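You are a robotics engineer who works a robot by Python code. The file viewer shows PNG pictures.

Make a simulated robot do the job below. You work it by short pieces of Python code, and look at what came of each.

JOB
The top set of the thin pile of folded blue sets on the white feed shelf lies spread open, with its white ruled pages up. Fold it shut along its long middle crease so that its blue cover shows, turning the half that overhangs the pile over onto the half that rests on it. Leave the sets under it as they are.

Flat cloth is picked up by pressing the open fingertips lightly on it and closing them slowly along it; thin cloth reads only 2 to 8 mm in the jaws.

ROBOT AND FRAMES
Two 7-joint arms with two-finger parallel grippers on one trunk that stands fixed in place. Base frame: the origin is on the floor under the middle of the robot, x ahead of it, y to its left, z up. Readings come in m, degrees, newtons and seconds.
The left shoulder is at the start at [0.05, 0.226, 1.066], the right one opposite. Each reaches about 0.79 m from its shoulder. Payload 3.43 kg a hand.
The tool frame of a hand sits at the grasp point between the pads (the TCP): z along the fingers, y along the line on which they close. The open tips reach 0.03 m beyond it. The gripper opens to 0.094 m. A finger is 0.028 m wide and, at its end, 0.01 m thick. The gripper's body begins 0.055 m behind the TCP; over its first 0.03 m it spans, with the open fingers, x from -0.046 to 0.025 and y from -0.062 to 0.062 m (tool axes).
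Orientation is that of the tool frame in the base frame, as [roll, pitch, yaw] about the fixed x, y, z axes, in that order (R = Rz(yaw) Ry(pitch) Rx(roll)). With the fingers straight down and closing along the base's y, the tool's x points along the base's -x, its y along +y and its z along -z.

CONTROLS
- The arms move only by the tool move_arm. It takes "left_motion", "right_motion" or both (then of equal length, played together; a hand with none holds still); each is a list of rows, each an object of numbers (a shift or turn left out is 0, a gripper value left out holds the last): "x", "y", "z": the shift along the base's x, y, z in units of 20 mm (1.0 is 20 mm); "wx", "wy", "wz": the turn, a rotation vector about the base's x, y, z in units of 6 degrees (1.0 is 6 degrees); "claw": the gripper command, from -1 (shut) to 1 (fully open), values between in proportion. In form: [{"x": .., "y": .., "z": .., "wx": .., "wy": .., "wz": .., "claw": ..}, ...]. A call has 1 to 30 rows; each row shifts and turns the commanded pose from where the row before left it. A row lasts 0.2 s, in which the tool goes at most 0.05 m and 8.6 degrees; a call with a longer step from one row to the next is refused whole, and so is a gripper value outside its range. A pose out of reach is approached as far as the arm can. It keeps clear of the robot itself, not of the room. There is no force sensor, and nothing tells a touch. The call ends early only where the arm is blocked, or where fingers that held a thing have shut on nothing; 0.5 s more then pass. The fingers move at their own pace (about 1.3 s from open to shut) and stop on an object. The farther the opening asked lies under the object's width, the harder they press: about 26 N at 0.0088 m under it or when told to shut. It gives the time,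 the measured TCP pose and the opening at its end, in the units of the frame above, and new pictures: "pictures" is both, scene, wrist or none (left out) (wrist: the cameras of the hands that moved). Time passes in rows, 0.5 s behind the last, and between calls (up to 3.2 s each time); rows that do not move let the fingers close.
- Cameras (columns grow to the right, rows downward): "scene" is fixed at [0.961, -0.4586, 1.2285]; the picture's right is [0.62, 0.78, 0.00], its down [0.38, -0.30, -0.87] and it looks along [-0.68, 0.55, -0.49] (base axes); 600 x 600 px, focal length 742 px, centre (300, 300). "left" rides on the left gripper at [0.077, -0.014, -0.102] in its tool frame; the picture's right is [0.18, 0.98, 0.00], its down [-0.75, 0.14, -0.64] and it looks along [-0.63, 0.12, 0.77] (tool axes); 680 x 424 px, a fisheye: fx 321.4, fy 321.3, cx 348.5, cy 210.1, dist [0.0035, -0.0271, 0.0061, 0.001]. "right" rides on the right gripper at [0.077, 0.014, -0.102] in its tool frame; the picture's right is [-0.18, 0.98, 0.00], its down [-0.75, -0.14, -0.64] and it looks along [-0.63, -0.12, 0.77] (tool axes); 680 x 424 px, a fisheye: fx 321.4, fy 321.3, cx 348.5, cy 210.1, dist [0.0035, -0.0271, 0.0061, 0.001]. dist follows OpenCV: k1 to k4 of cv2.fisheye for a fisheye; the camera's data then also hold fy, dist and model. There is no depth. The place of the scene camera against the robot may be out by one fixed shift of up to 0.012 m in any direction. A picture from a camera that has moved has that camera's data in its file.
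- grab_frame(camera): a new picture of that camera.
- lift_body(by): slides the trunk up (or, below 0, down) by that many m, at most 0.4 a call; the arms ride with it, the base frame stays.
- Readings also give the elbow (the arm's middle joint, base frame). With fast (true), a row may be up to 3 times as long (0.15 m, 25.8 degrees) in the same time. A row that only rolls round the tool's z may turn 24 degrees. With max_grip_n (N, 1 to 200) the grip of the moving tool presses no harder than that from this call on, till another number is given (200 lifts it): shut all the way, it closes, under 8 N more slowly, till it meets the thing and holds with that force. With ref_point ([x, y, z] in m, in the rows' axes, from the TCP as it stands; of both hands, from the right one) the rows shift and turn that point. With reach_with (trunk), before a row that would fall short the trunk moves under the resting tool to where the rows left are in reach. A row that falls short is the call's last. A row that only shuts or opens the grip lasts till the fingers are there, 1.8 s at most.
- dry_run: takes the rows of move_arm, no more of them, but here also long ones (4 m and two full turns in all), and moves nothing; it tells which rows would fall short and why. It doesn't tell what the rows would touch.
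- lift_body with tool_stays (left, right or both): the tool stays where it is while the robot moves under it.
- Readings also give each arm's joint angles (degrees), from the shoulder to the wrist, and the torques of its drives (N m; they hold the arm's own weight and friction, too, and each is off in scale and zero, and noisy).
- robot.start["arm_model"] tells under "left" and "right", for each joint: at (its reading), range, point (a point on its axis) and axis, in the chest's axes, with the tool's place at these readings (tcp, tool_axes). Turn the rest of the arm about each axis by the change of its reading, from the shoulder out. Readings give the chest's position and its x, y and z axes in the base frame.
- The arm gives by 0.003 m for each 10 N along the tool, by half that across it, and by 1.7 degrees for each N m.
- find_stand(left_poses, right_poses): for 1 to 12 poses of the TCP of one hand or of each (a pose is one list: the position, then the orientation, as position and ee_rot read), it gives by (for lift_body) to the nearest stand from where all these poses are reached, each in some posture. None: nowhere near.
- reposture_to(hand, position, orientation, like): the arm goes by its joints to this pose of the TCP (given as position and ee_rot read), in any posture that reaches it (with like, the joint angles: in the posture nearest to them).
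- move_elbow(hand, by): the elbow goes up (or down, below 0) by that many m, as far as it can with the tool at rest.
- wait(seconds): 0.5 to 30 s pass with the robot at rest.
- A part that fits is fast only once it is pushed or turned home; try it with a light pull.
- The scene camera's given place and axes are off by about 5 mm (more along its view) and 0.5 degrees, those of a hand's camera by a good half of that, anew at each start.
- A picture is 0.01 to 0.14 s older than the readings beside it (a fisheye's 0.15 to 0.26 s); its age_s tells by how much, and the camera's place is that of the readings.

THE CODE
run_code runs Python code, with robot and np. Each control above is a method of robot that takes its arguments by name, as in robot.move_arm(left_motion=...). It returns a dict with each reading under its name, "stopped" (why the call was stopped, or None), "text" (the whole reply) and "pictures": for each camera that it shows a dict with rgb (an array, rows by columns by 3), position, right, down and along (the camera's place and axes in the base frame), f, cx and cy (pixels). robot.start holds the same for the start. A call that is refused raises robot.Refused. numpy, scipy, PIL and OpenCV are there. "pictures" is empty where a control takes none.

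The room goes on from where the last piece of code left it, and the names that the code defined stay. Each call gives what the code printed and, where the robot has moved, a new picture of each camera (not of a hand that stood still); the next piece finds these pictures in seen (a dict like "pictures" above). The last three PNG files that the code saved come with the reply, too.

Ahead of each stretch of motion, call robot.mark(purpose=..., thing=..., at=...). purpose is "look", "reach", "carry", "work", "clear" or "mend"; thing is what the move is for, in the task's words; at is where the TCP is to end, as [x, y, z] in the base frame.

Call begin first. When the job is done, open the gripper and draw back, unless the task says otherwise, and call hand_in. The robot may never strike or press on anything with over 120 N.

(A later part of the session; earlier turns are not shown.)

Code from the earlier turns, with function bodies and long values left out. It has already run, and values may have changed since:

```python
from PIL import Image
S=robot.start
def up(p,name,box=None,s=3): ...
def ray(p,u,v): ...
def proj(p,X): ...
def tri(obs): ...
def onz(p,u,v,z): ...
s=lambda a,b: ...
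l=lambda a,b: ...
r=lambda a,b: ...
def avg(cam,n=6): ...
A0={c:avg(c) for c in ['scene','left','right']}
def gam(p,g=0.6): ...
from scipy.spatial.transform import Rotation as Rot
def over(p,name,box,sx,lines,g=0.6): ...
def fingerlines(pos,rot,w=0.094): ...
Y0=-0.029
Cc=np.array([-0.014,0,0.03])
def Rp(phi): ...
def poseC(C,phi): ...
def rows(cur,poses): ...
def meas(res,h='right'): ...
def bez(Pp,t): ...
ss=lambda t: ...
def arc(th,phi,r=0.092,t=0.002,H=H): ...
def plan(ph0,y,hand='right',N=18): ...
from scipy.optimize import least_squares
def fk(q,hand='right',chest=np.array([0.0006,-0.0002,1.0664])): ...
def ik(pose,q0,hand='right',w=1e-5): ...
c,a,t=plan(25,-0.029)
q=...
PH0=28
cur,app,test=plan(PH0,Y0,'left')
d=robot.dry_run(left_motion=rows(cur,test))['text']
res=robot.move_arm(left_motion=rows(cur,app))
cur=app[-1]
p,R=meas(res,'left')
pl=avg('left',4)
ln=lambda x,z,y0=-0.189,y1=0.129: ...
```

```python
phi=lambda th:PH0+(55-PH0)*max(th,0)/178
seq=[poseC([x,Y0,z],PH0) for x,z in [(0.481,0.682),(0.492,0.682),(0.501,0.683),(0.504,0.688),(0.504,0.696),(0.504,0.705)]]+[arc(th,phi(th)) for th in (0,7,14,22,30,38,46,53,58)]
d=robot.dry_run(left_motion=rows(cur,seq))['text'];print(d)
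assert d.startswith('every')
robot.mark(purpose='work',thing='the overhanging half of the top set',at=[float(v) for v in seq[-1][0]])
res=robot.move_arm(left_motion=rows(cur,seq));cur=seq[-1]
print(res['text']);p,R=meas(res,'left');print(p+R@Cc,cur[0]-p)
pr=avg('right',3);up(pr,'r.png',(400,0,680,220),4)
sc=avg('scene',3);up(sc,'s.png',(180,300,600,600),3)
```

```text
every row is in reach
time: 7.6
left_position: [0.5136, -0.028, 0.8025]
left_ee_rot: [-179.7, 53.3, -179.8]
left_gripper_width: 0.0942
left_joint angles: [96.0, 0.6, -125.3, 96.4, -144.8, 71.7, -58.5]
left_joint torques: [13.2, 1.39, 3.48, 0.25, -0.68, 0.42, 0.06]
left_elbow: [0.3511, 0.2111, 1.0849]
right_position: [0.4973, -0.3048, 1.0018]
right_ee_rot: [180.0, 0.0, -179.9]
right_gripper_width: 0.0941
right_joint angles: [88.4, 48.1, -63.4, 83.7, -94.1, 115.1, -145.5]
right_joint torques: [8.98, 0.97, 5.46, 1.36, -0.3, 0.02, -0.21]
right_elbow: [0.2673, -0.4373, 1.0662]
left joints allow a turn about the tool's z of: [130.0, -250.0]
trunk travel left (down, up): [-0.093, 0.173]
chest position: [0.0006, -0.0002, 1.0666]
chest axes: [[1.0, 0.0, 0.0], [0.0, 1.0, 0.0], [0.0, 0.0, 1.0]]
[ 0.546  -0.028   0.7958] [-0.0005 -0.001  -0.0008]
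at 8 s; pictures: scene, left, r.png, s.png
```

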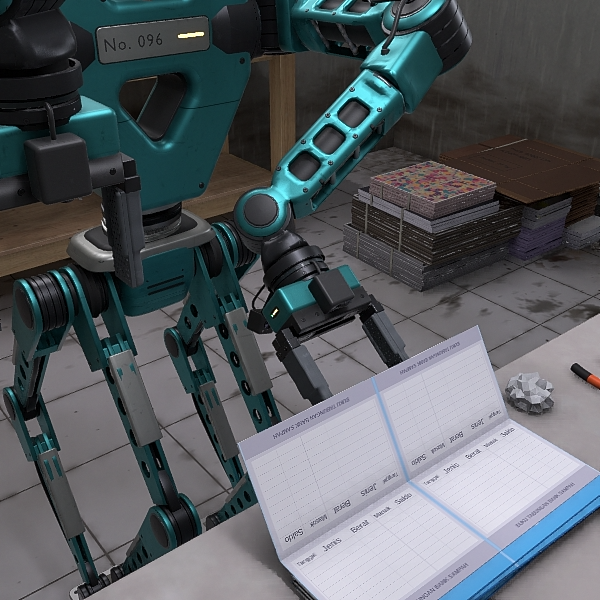

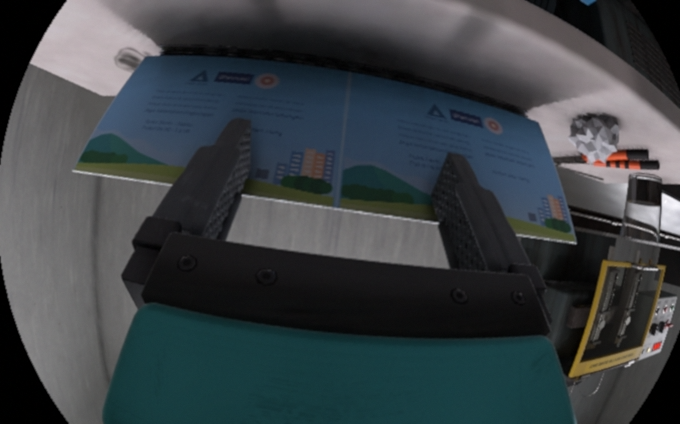

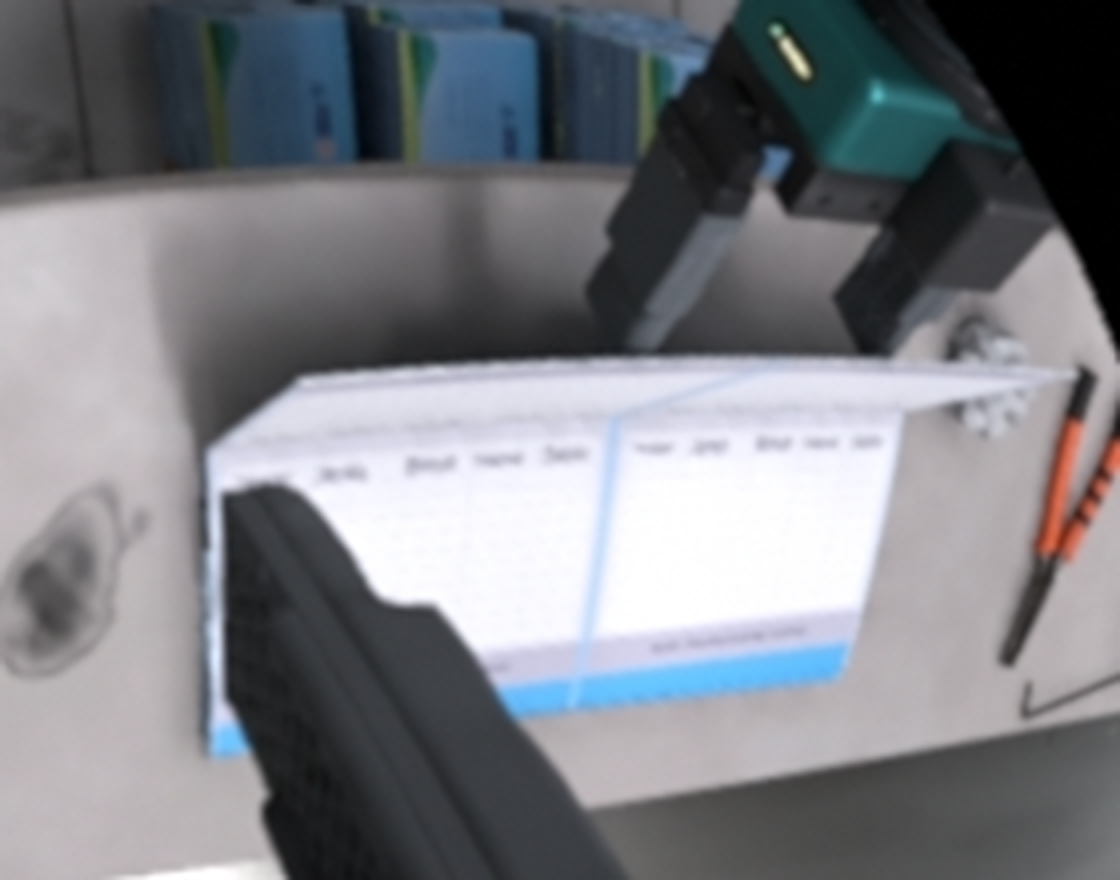

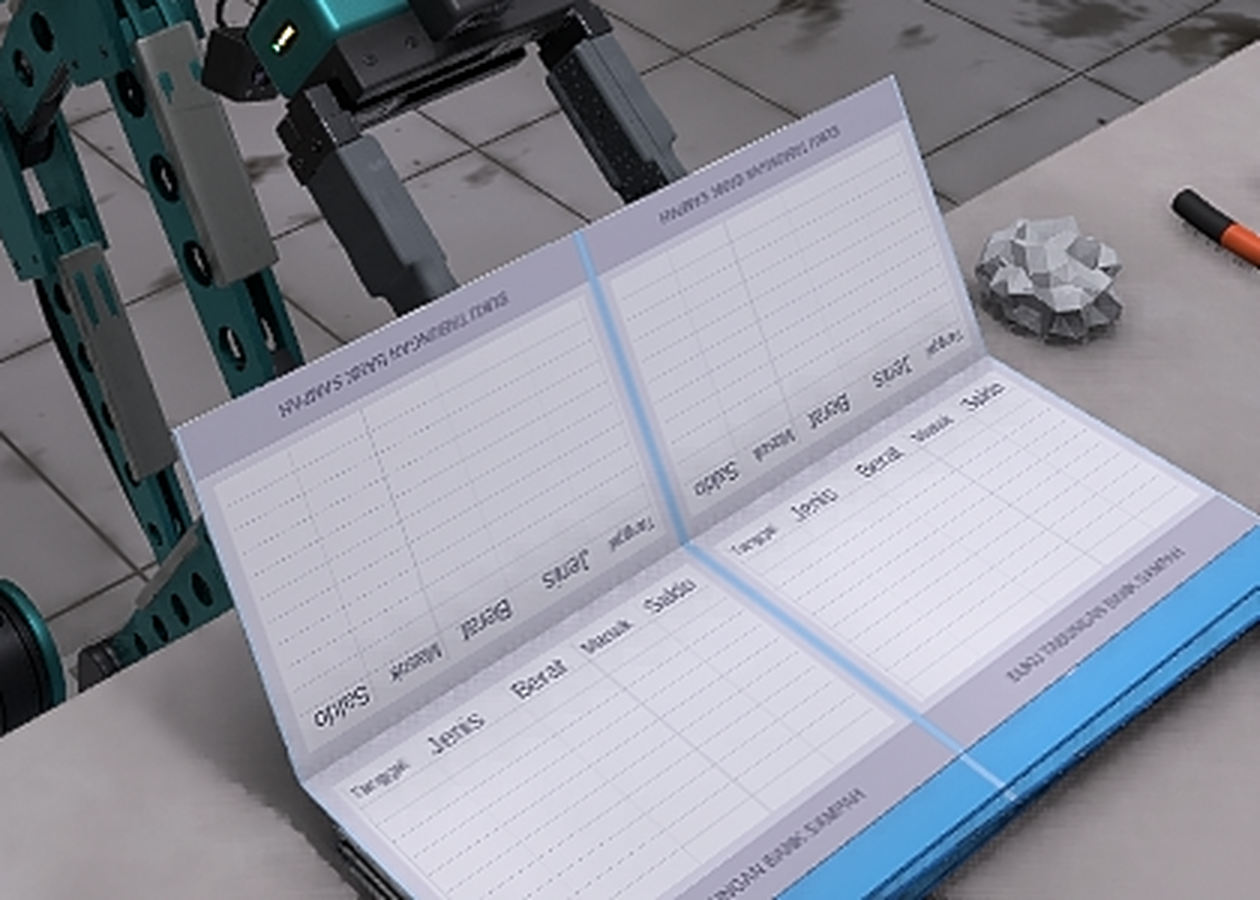

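```python
s2=lambda a,b:(sc,180+a/3-.5,300+b/3-.5)
r2=lambda a,b:(pr,400+a/4-.5,b/4-.5)
hs=[tri(o) for o in ([s2(298,784),r2(207,452)],[s2(686,543),r2(615,418)],[s2(990,356),r2(903,412)])]
print(hs);print(tri([s2(174,431),r2(300,378)]),tri([s2(893,75),r2(1080,372)]),tri([s2(965,748),r2(580,675)]))
assert abs(np.mean([h[0][0] for h in hs])-0.596)<0.005
seq=[arc(th,phi(th)) for th in (63,70,78,86,93,100,107,114,120,125)]
d=robot.dry_run(left_motion=rows(cur,seq))['text'];print(d)
assert d.startswith('every')
robot.mark(purpose='work',thing='the overhanging half of the top set',at=[float(v) for v in seq[-1][0]])
res=robot.move_arm(left_motion=rows(cur,seq));cur=seq[-1]
print(res['text']);p,R=meas(res,'left');print(p+R@Cc,cur[0]-p)
pr=avg('right',3);up(pr,'r.png',(400,0,680,220),4)
sc=avg('scene',3);up(sc,'s.png',(180,300,600,600),3)
```

```text
[(array([ 0.5973, -0.1898,  0.7203]), [0.001, 0.001]), (array([ 0.5967, -0.0296,  0.7197]), [0.001, 0.001]), (array([0.5961, 0.1309, 0.7184]), [0.0016, 0.0016])]
(array([ 0.5381, -0.1885,  0.8109]), [0.0004, 0.0004]) (array([0.5359, 0.1326, 0.8105]), [0.0019, 0.0019]) (array([ 0.7086, -0.0284,  0.7198]), [0.001, 0.001])
every row is in reach
time: 9.9
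left_position: [0.6159, -0.0294, 0.8063]
left_ee_rot: [179.9, 43.1, -179.8]
left_gripper_width: 0.0942
left_joint angles: [93.4, -1.6, -121.1, 67.4, -123.7, 53.3, -88.0]
left_joint torques: [15.87, 1.45, 2.95, -0.17, -0.57, -0.08, 0.11]
left_elbow: [0.3536, 0.1976, 1.0732]
right_position: [0.4973, -0.3048, 1.0018]
right_ee_rot: [180.0, 0.0, -179.9]
right_gripper_width: 0.0941
right_joint angles: [88.4, 48.1, -63.4, 83.7, -94.1, 115.1, -145.5]
right_joint torques: [9.19, 1.11, 5.71, 0.65, -0.26, -0.02, -0.25]
right_elbow: [0.2673, -0.4373, 1.0662]
left joints allow a turn about the tool's z of: [90.0, -290.0]
trunk travel left (down, up): [-0.093, 0.173]
chest position: [0.0006, -0.0002, 1.0666]
chest axes: [[1.0, 0.0, 0.0], [0.0, 1.0, 0.0], [0.0, 0.0, 1.0]]
[ 0.6466 -0.0292  0.794 ] [0.0005 0.0004 0.0006]
at 10 s; pictures: scene, left, r.png, s.png
```

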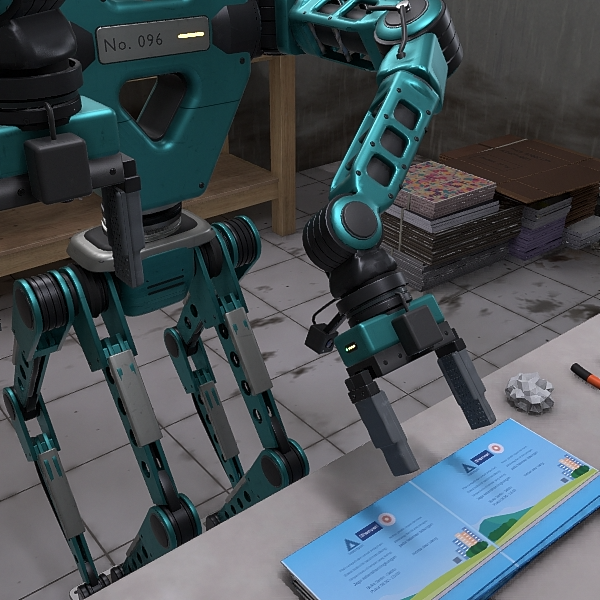

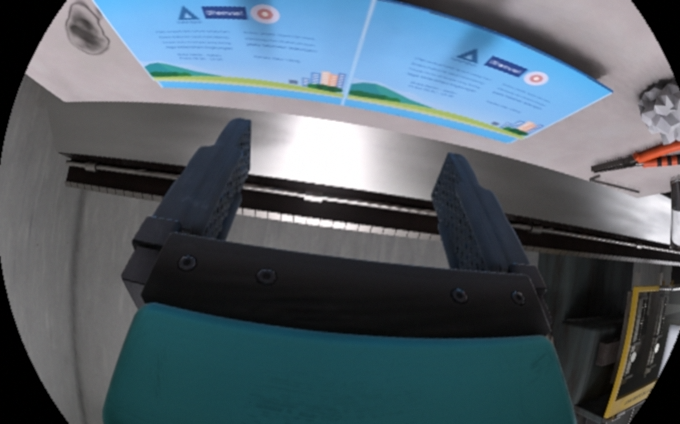

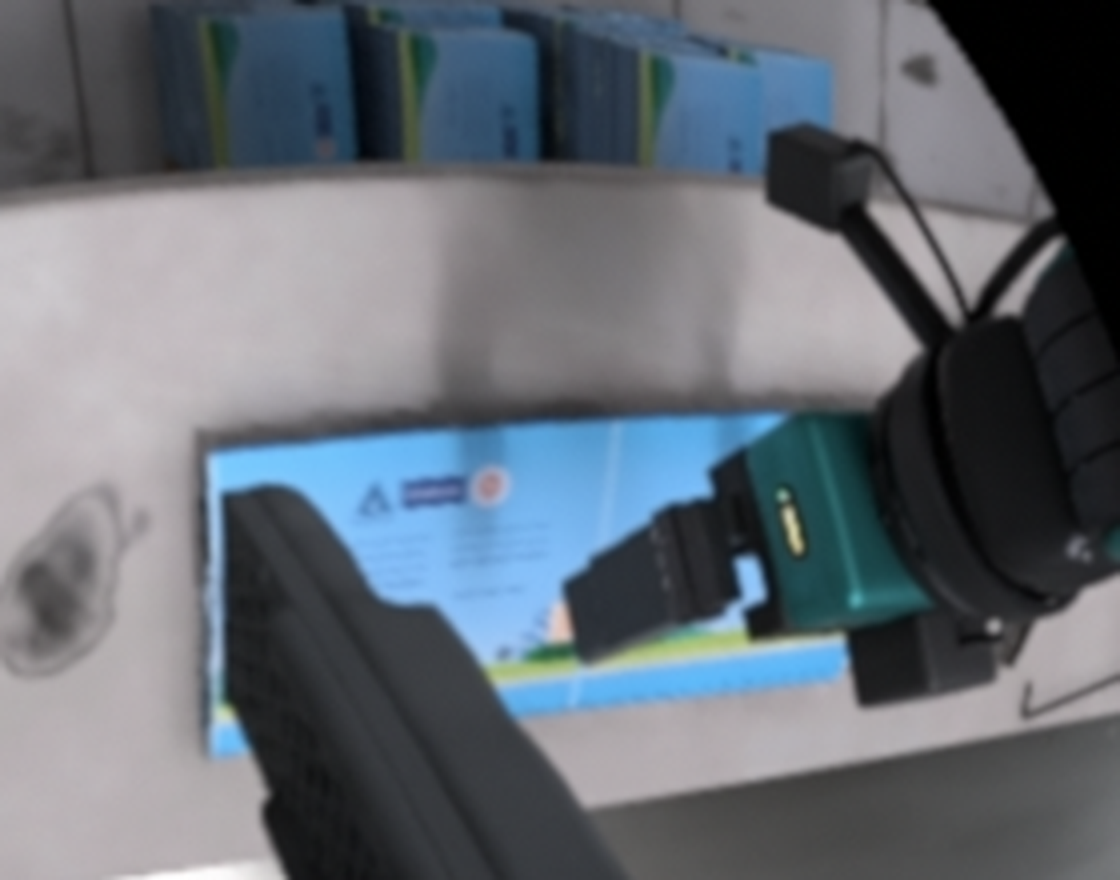

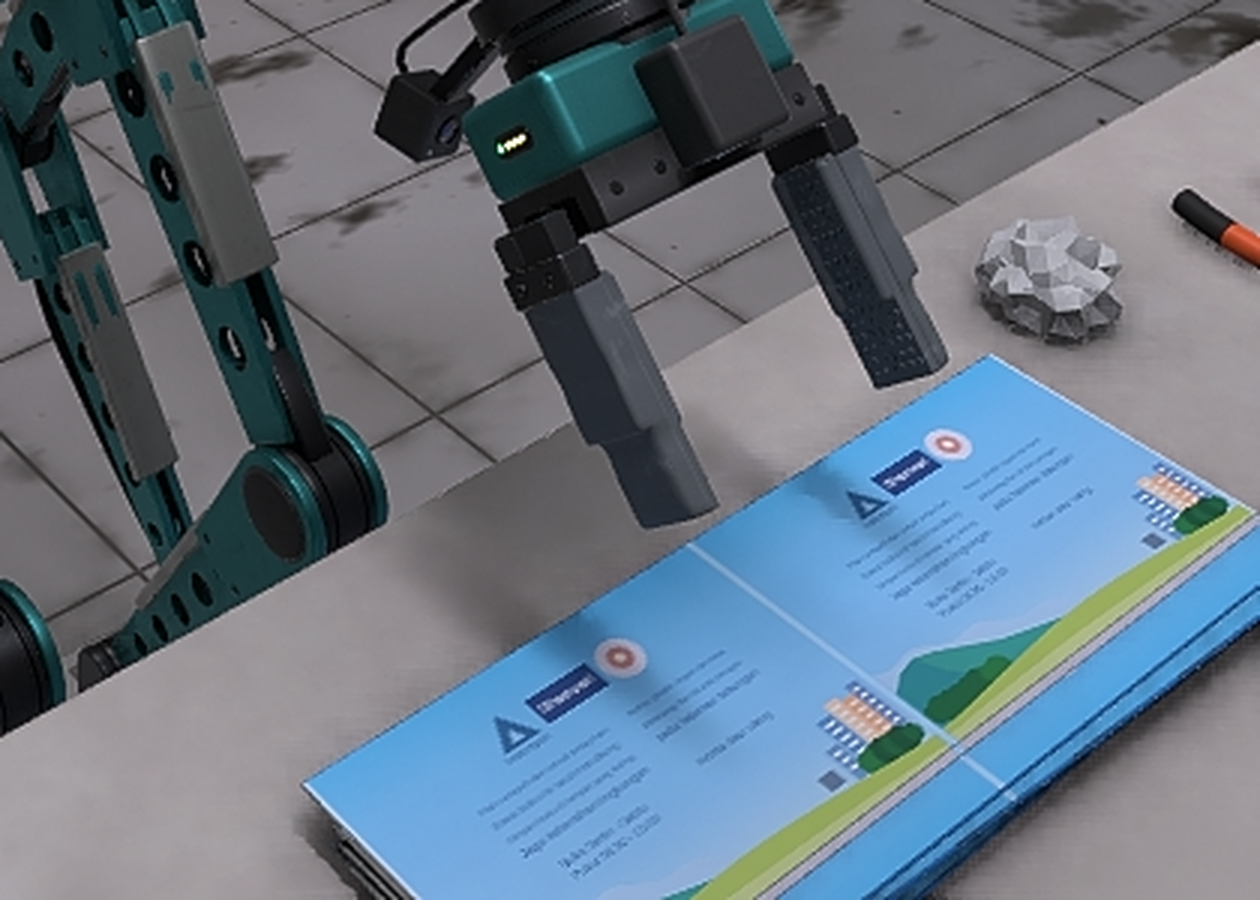

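```python
sc=avg('scene',8);pl=avg('left',4)
up(sc,'s.png',(440,470,600,600),7)
up(gam(sc),'s1.png',(260,530,360,600),9)
im=np.hstack([A0['scene']['rgb'][470:600,470:600],sc['rgb'][470:600,470:600]]);Image.fromarray(im).resize((1300,650),Image.LANCZOS).save('cmp.png')
print(tri([s2(957,741),(pl,345.5,96),r2(580,675)]))
for a in (0,1,2,3,4):
    t=np.radians(a);print(a,(proj(sc,[0.5975+0.1105*np.cos(t),-0.029,0.7195+0.001+0.1105*np.sin(t)])+.5-[440,470])*7)
```

```text
(array([ 0.7062, -0.0291,  0.7193]), [0.0008, 0.0027, 0.0028])
0 [[430.4025 544.8227]]
1 [[432.3099 533.8164]]
2 [[434.0049 522.6206]]
3 [[435.486  511.2391]]
4 [[436.7517 499.6758]]
at 10 s; pictures: s.png, s1.png, cmp.png
```

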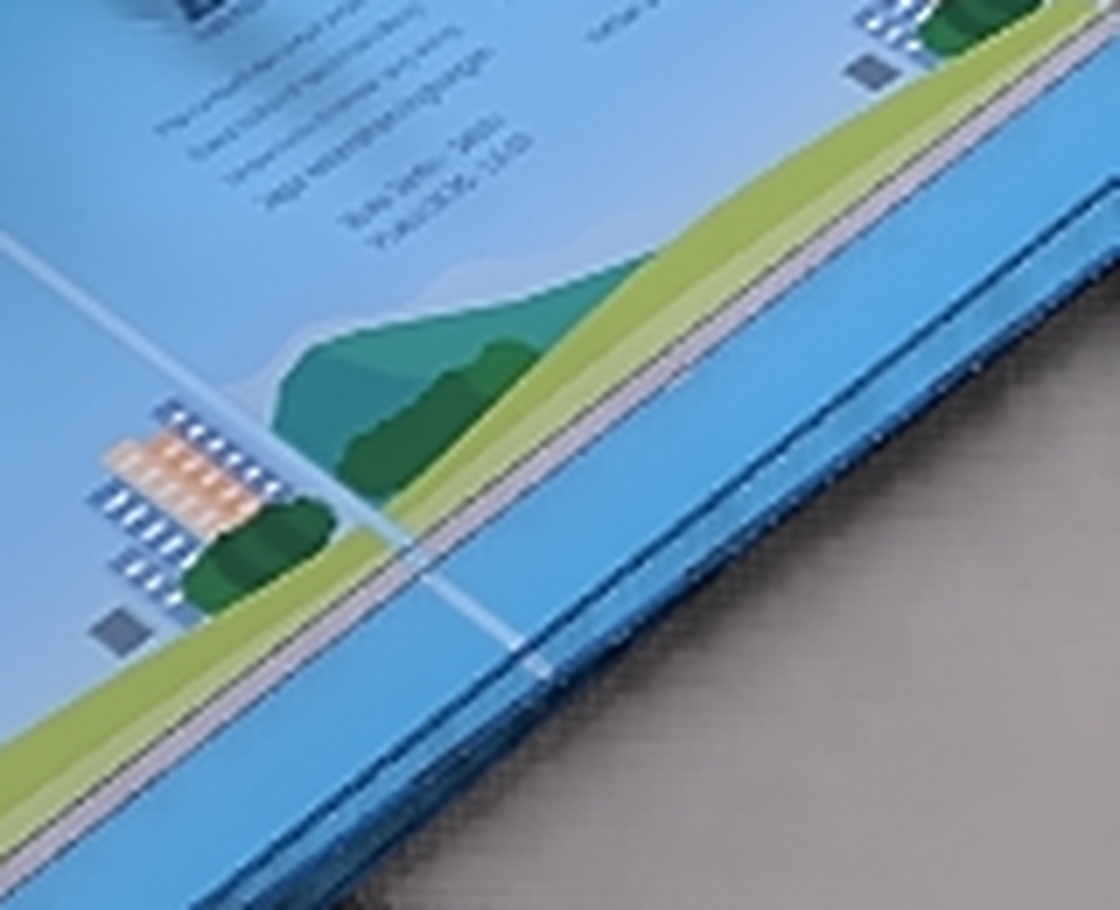

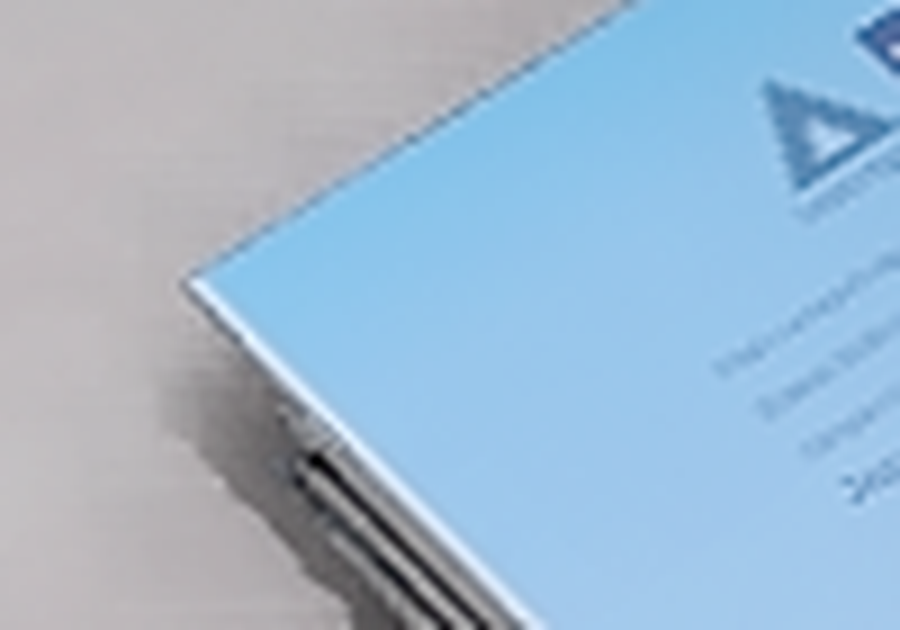

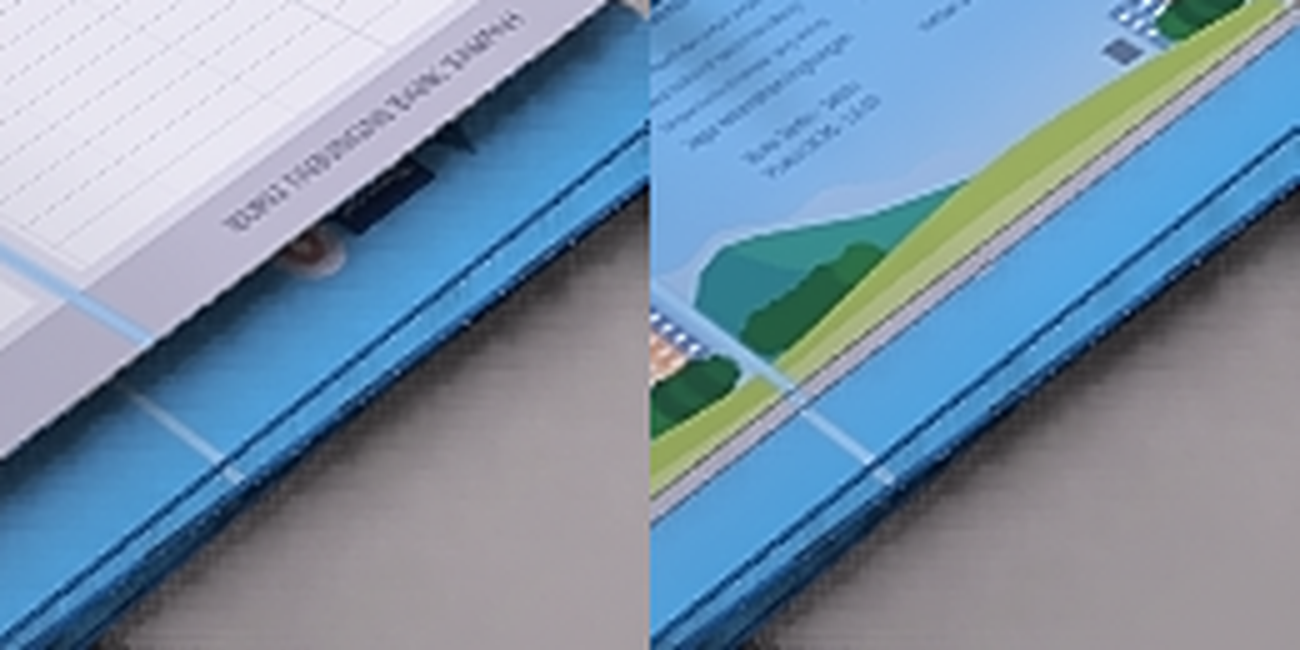

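```python
goal=np.array([0.51,0.03,0.91]);N=7
seq=[(cur[0]+(goal-cur[0])*ss(i/N),cur[1]) for i in range(1,N+1)]
d=robot.dry_run(left_motion=rows(cur,seq))['text'];print(d)
assert d.startswith('every')
robot.mark(purpose='clear',thing='the folded top set',at=[float(v) for v in goal])
res=robot.move_arm(left_motion=rows(cur,seq));cur=seq[-1]
print(res['stopped'],res['left_position'])
pr=avg('right',3);up(pr,'r.png',(400,0,680,220),4)
```

```text
every row is in reach
None [0.5084, 0.0306, 0.9098]
at 12 s; pictures: scene, left, r.png
```

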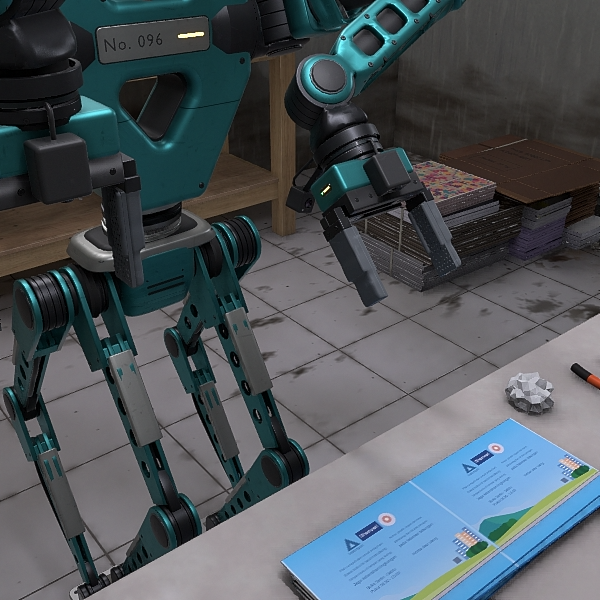

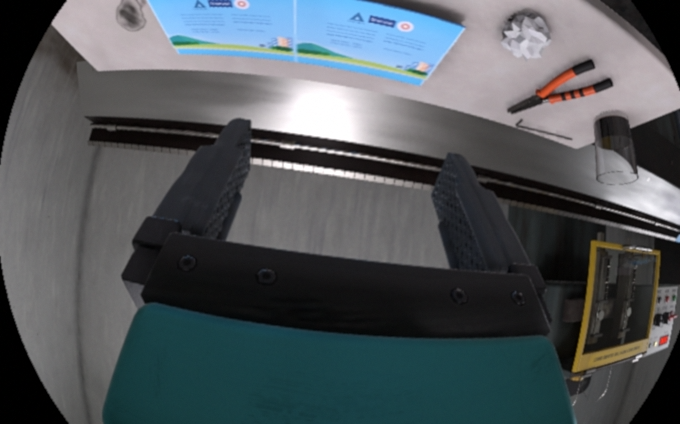

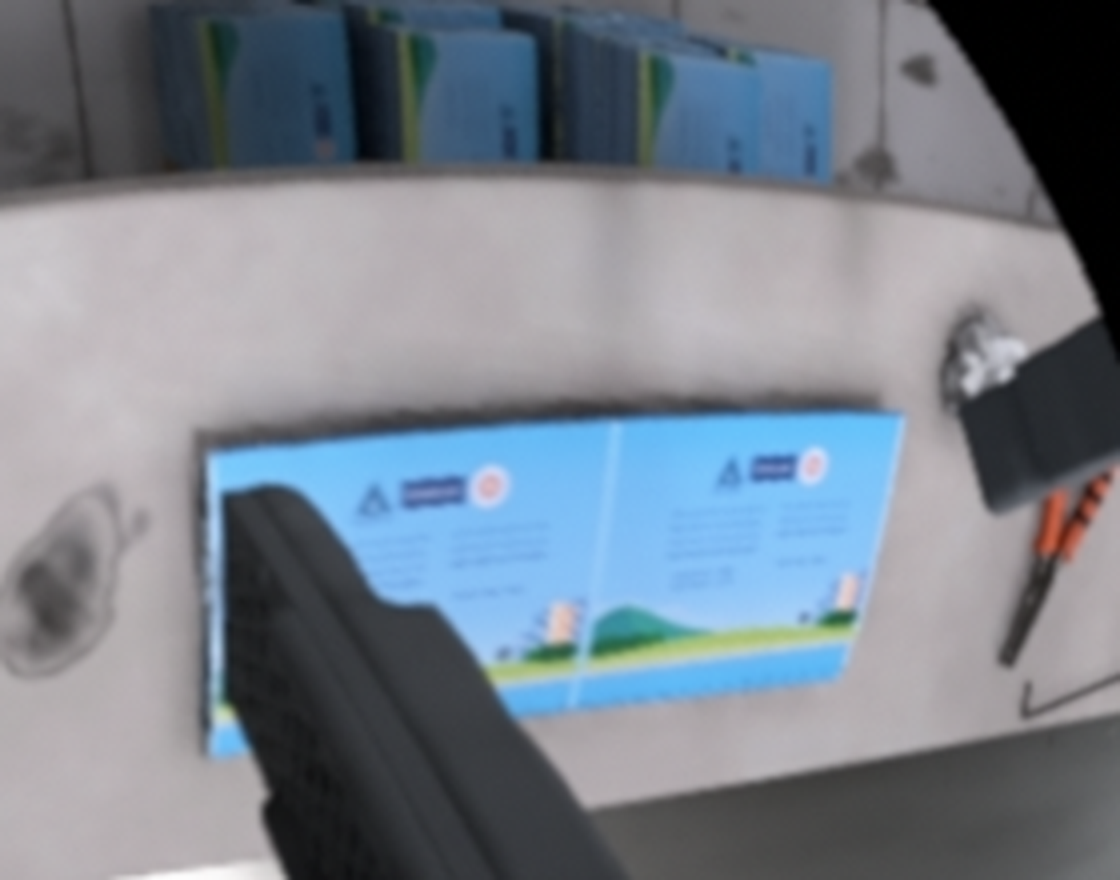

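Request:
hand_in()

```text
Handed in.
```

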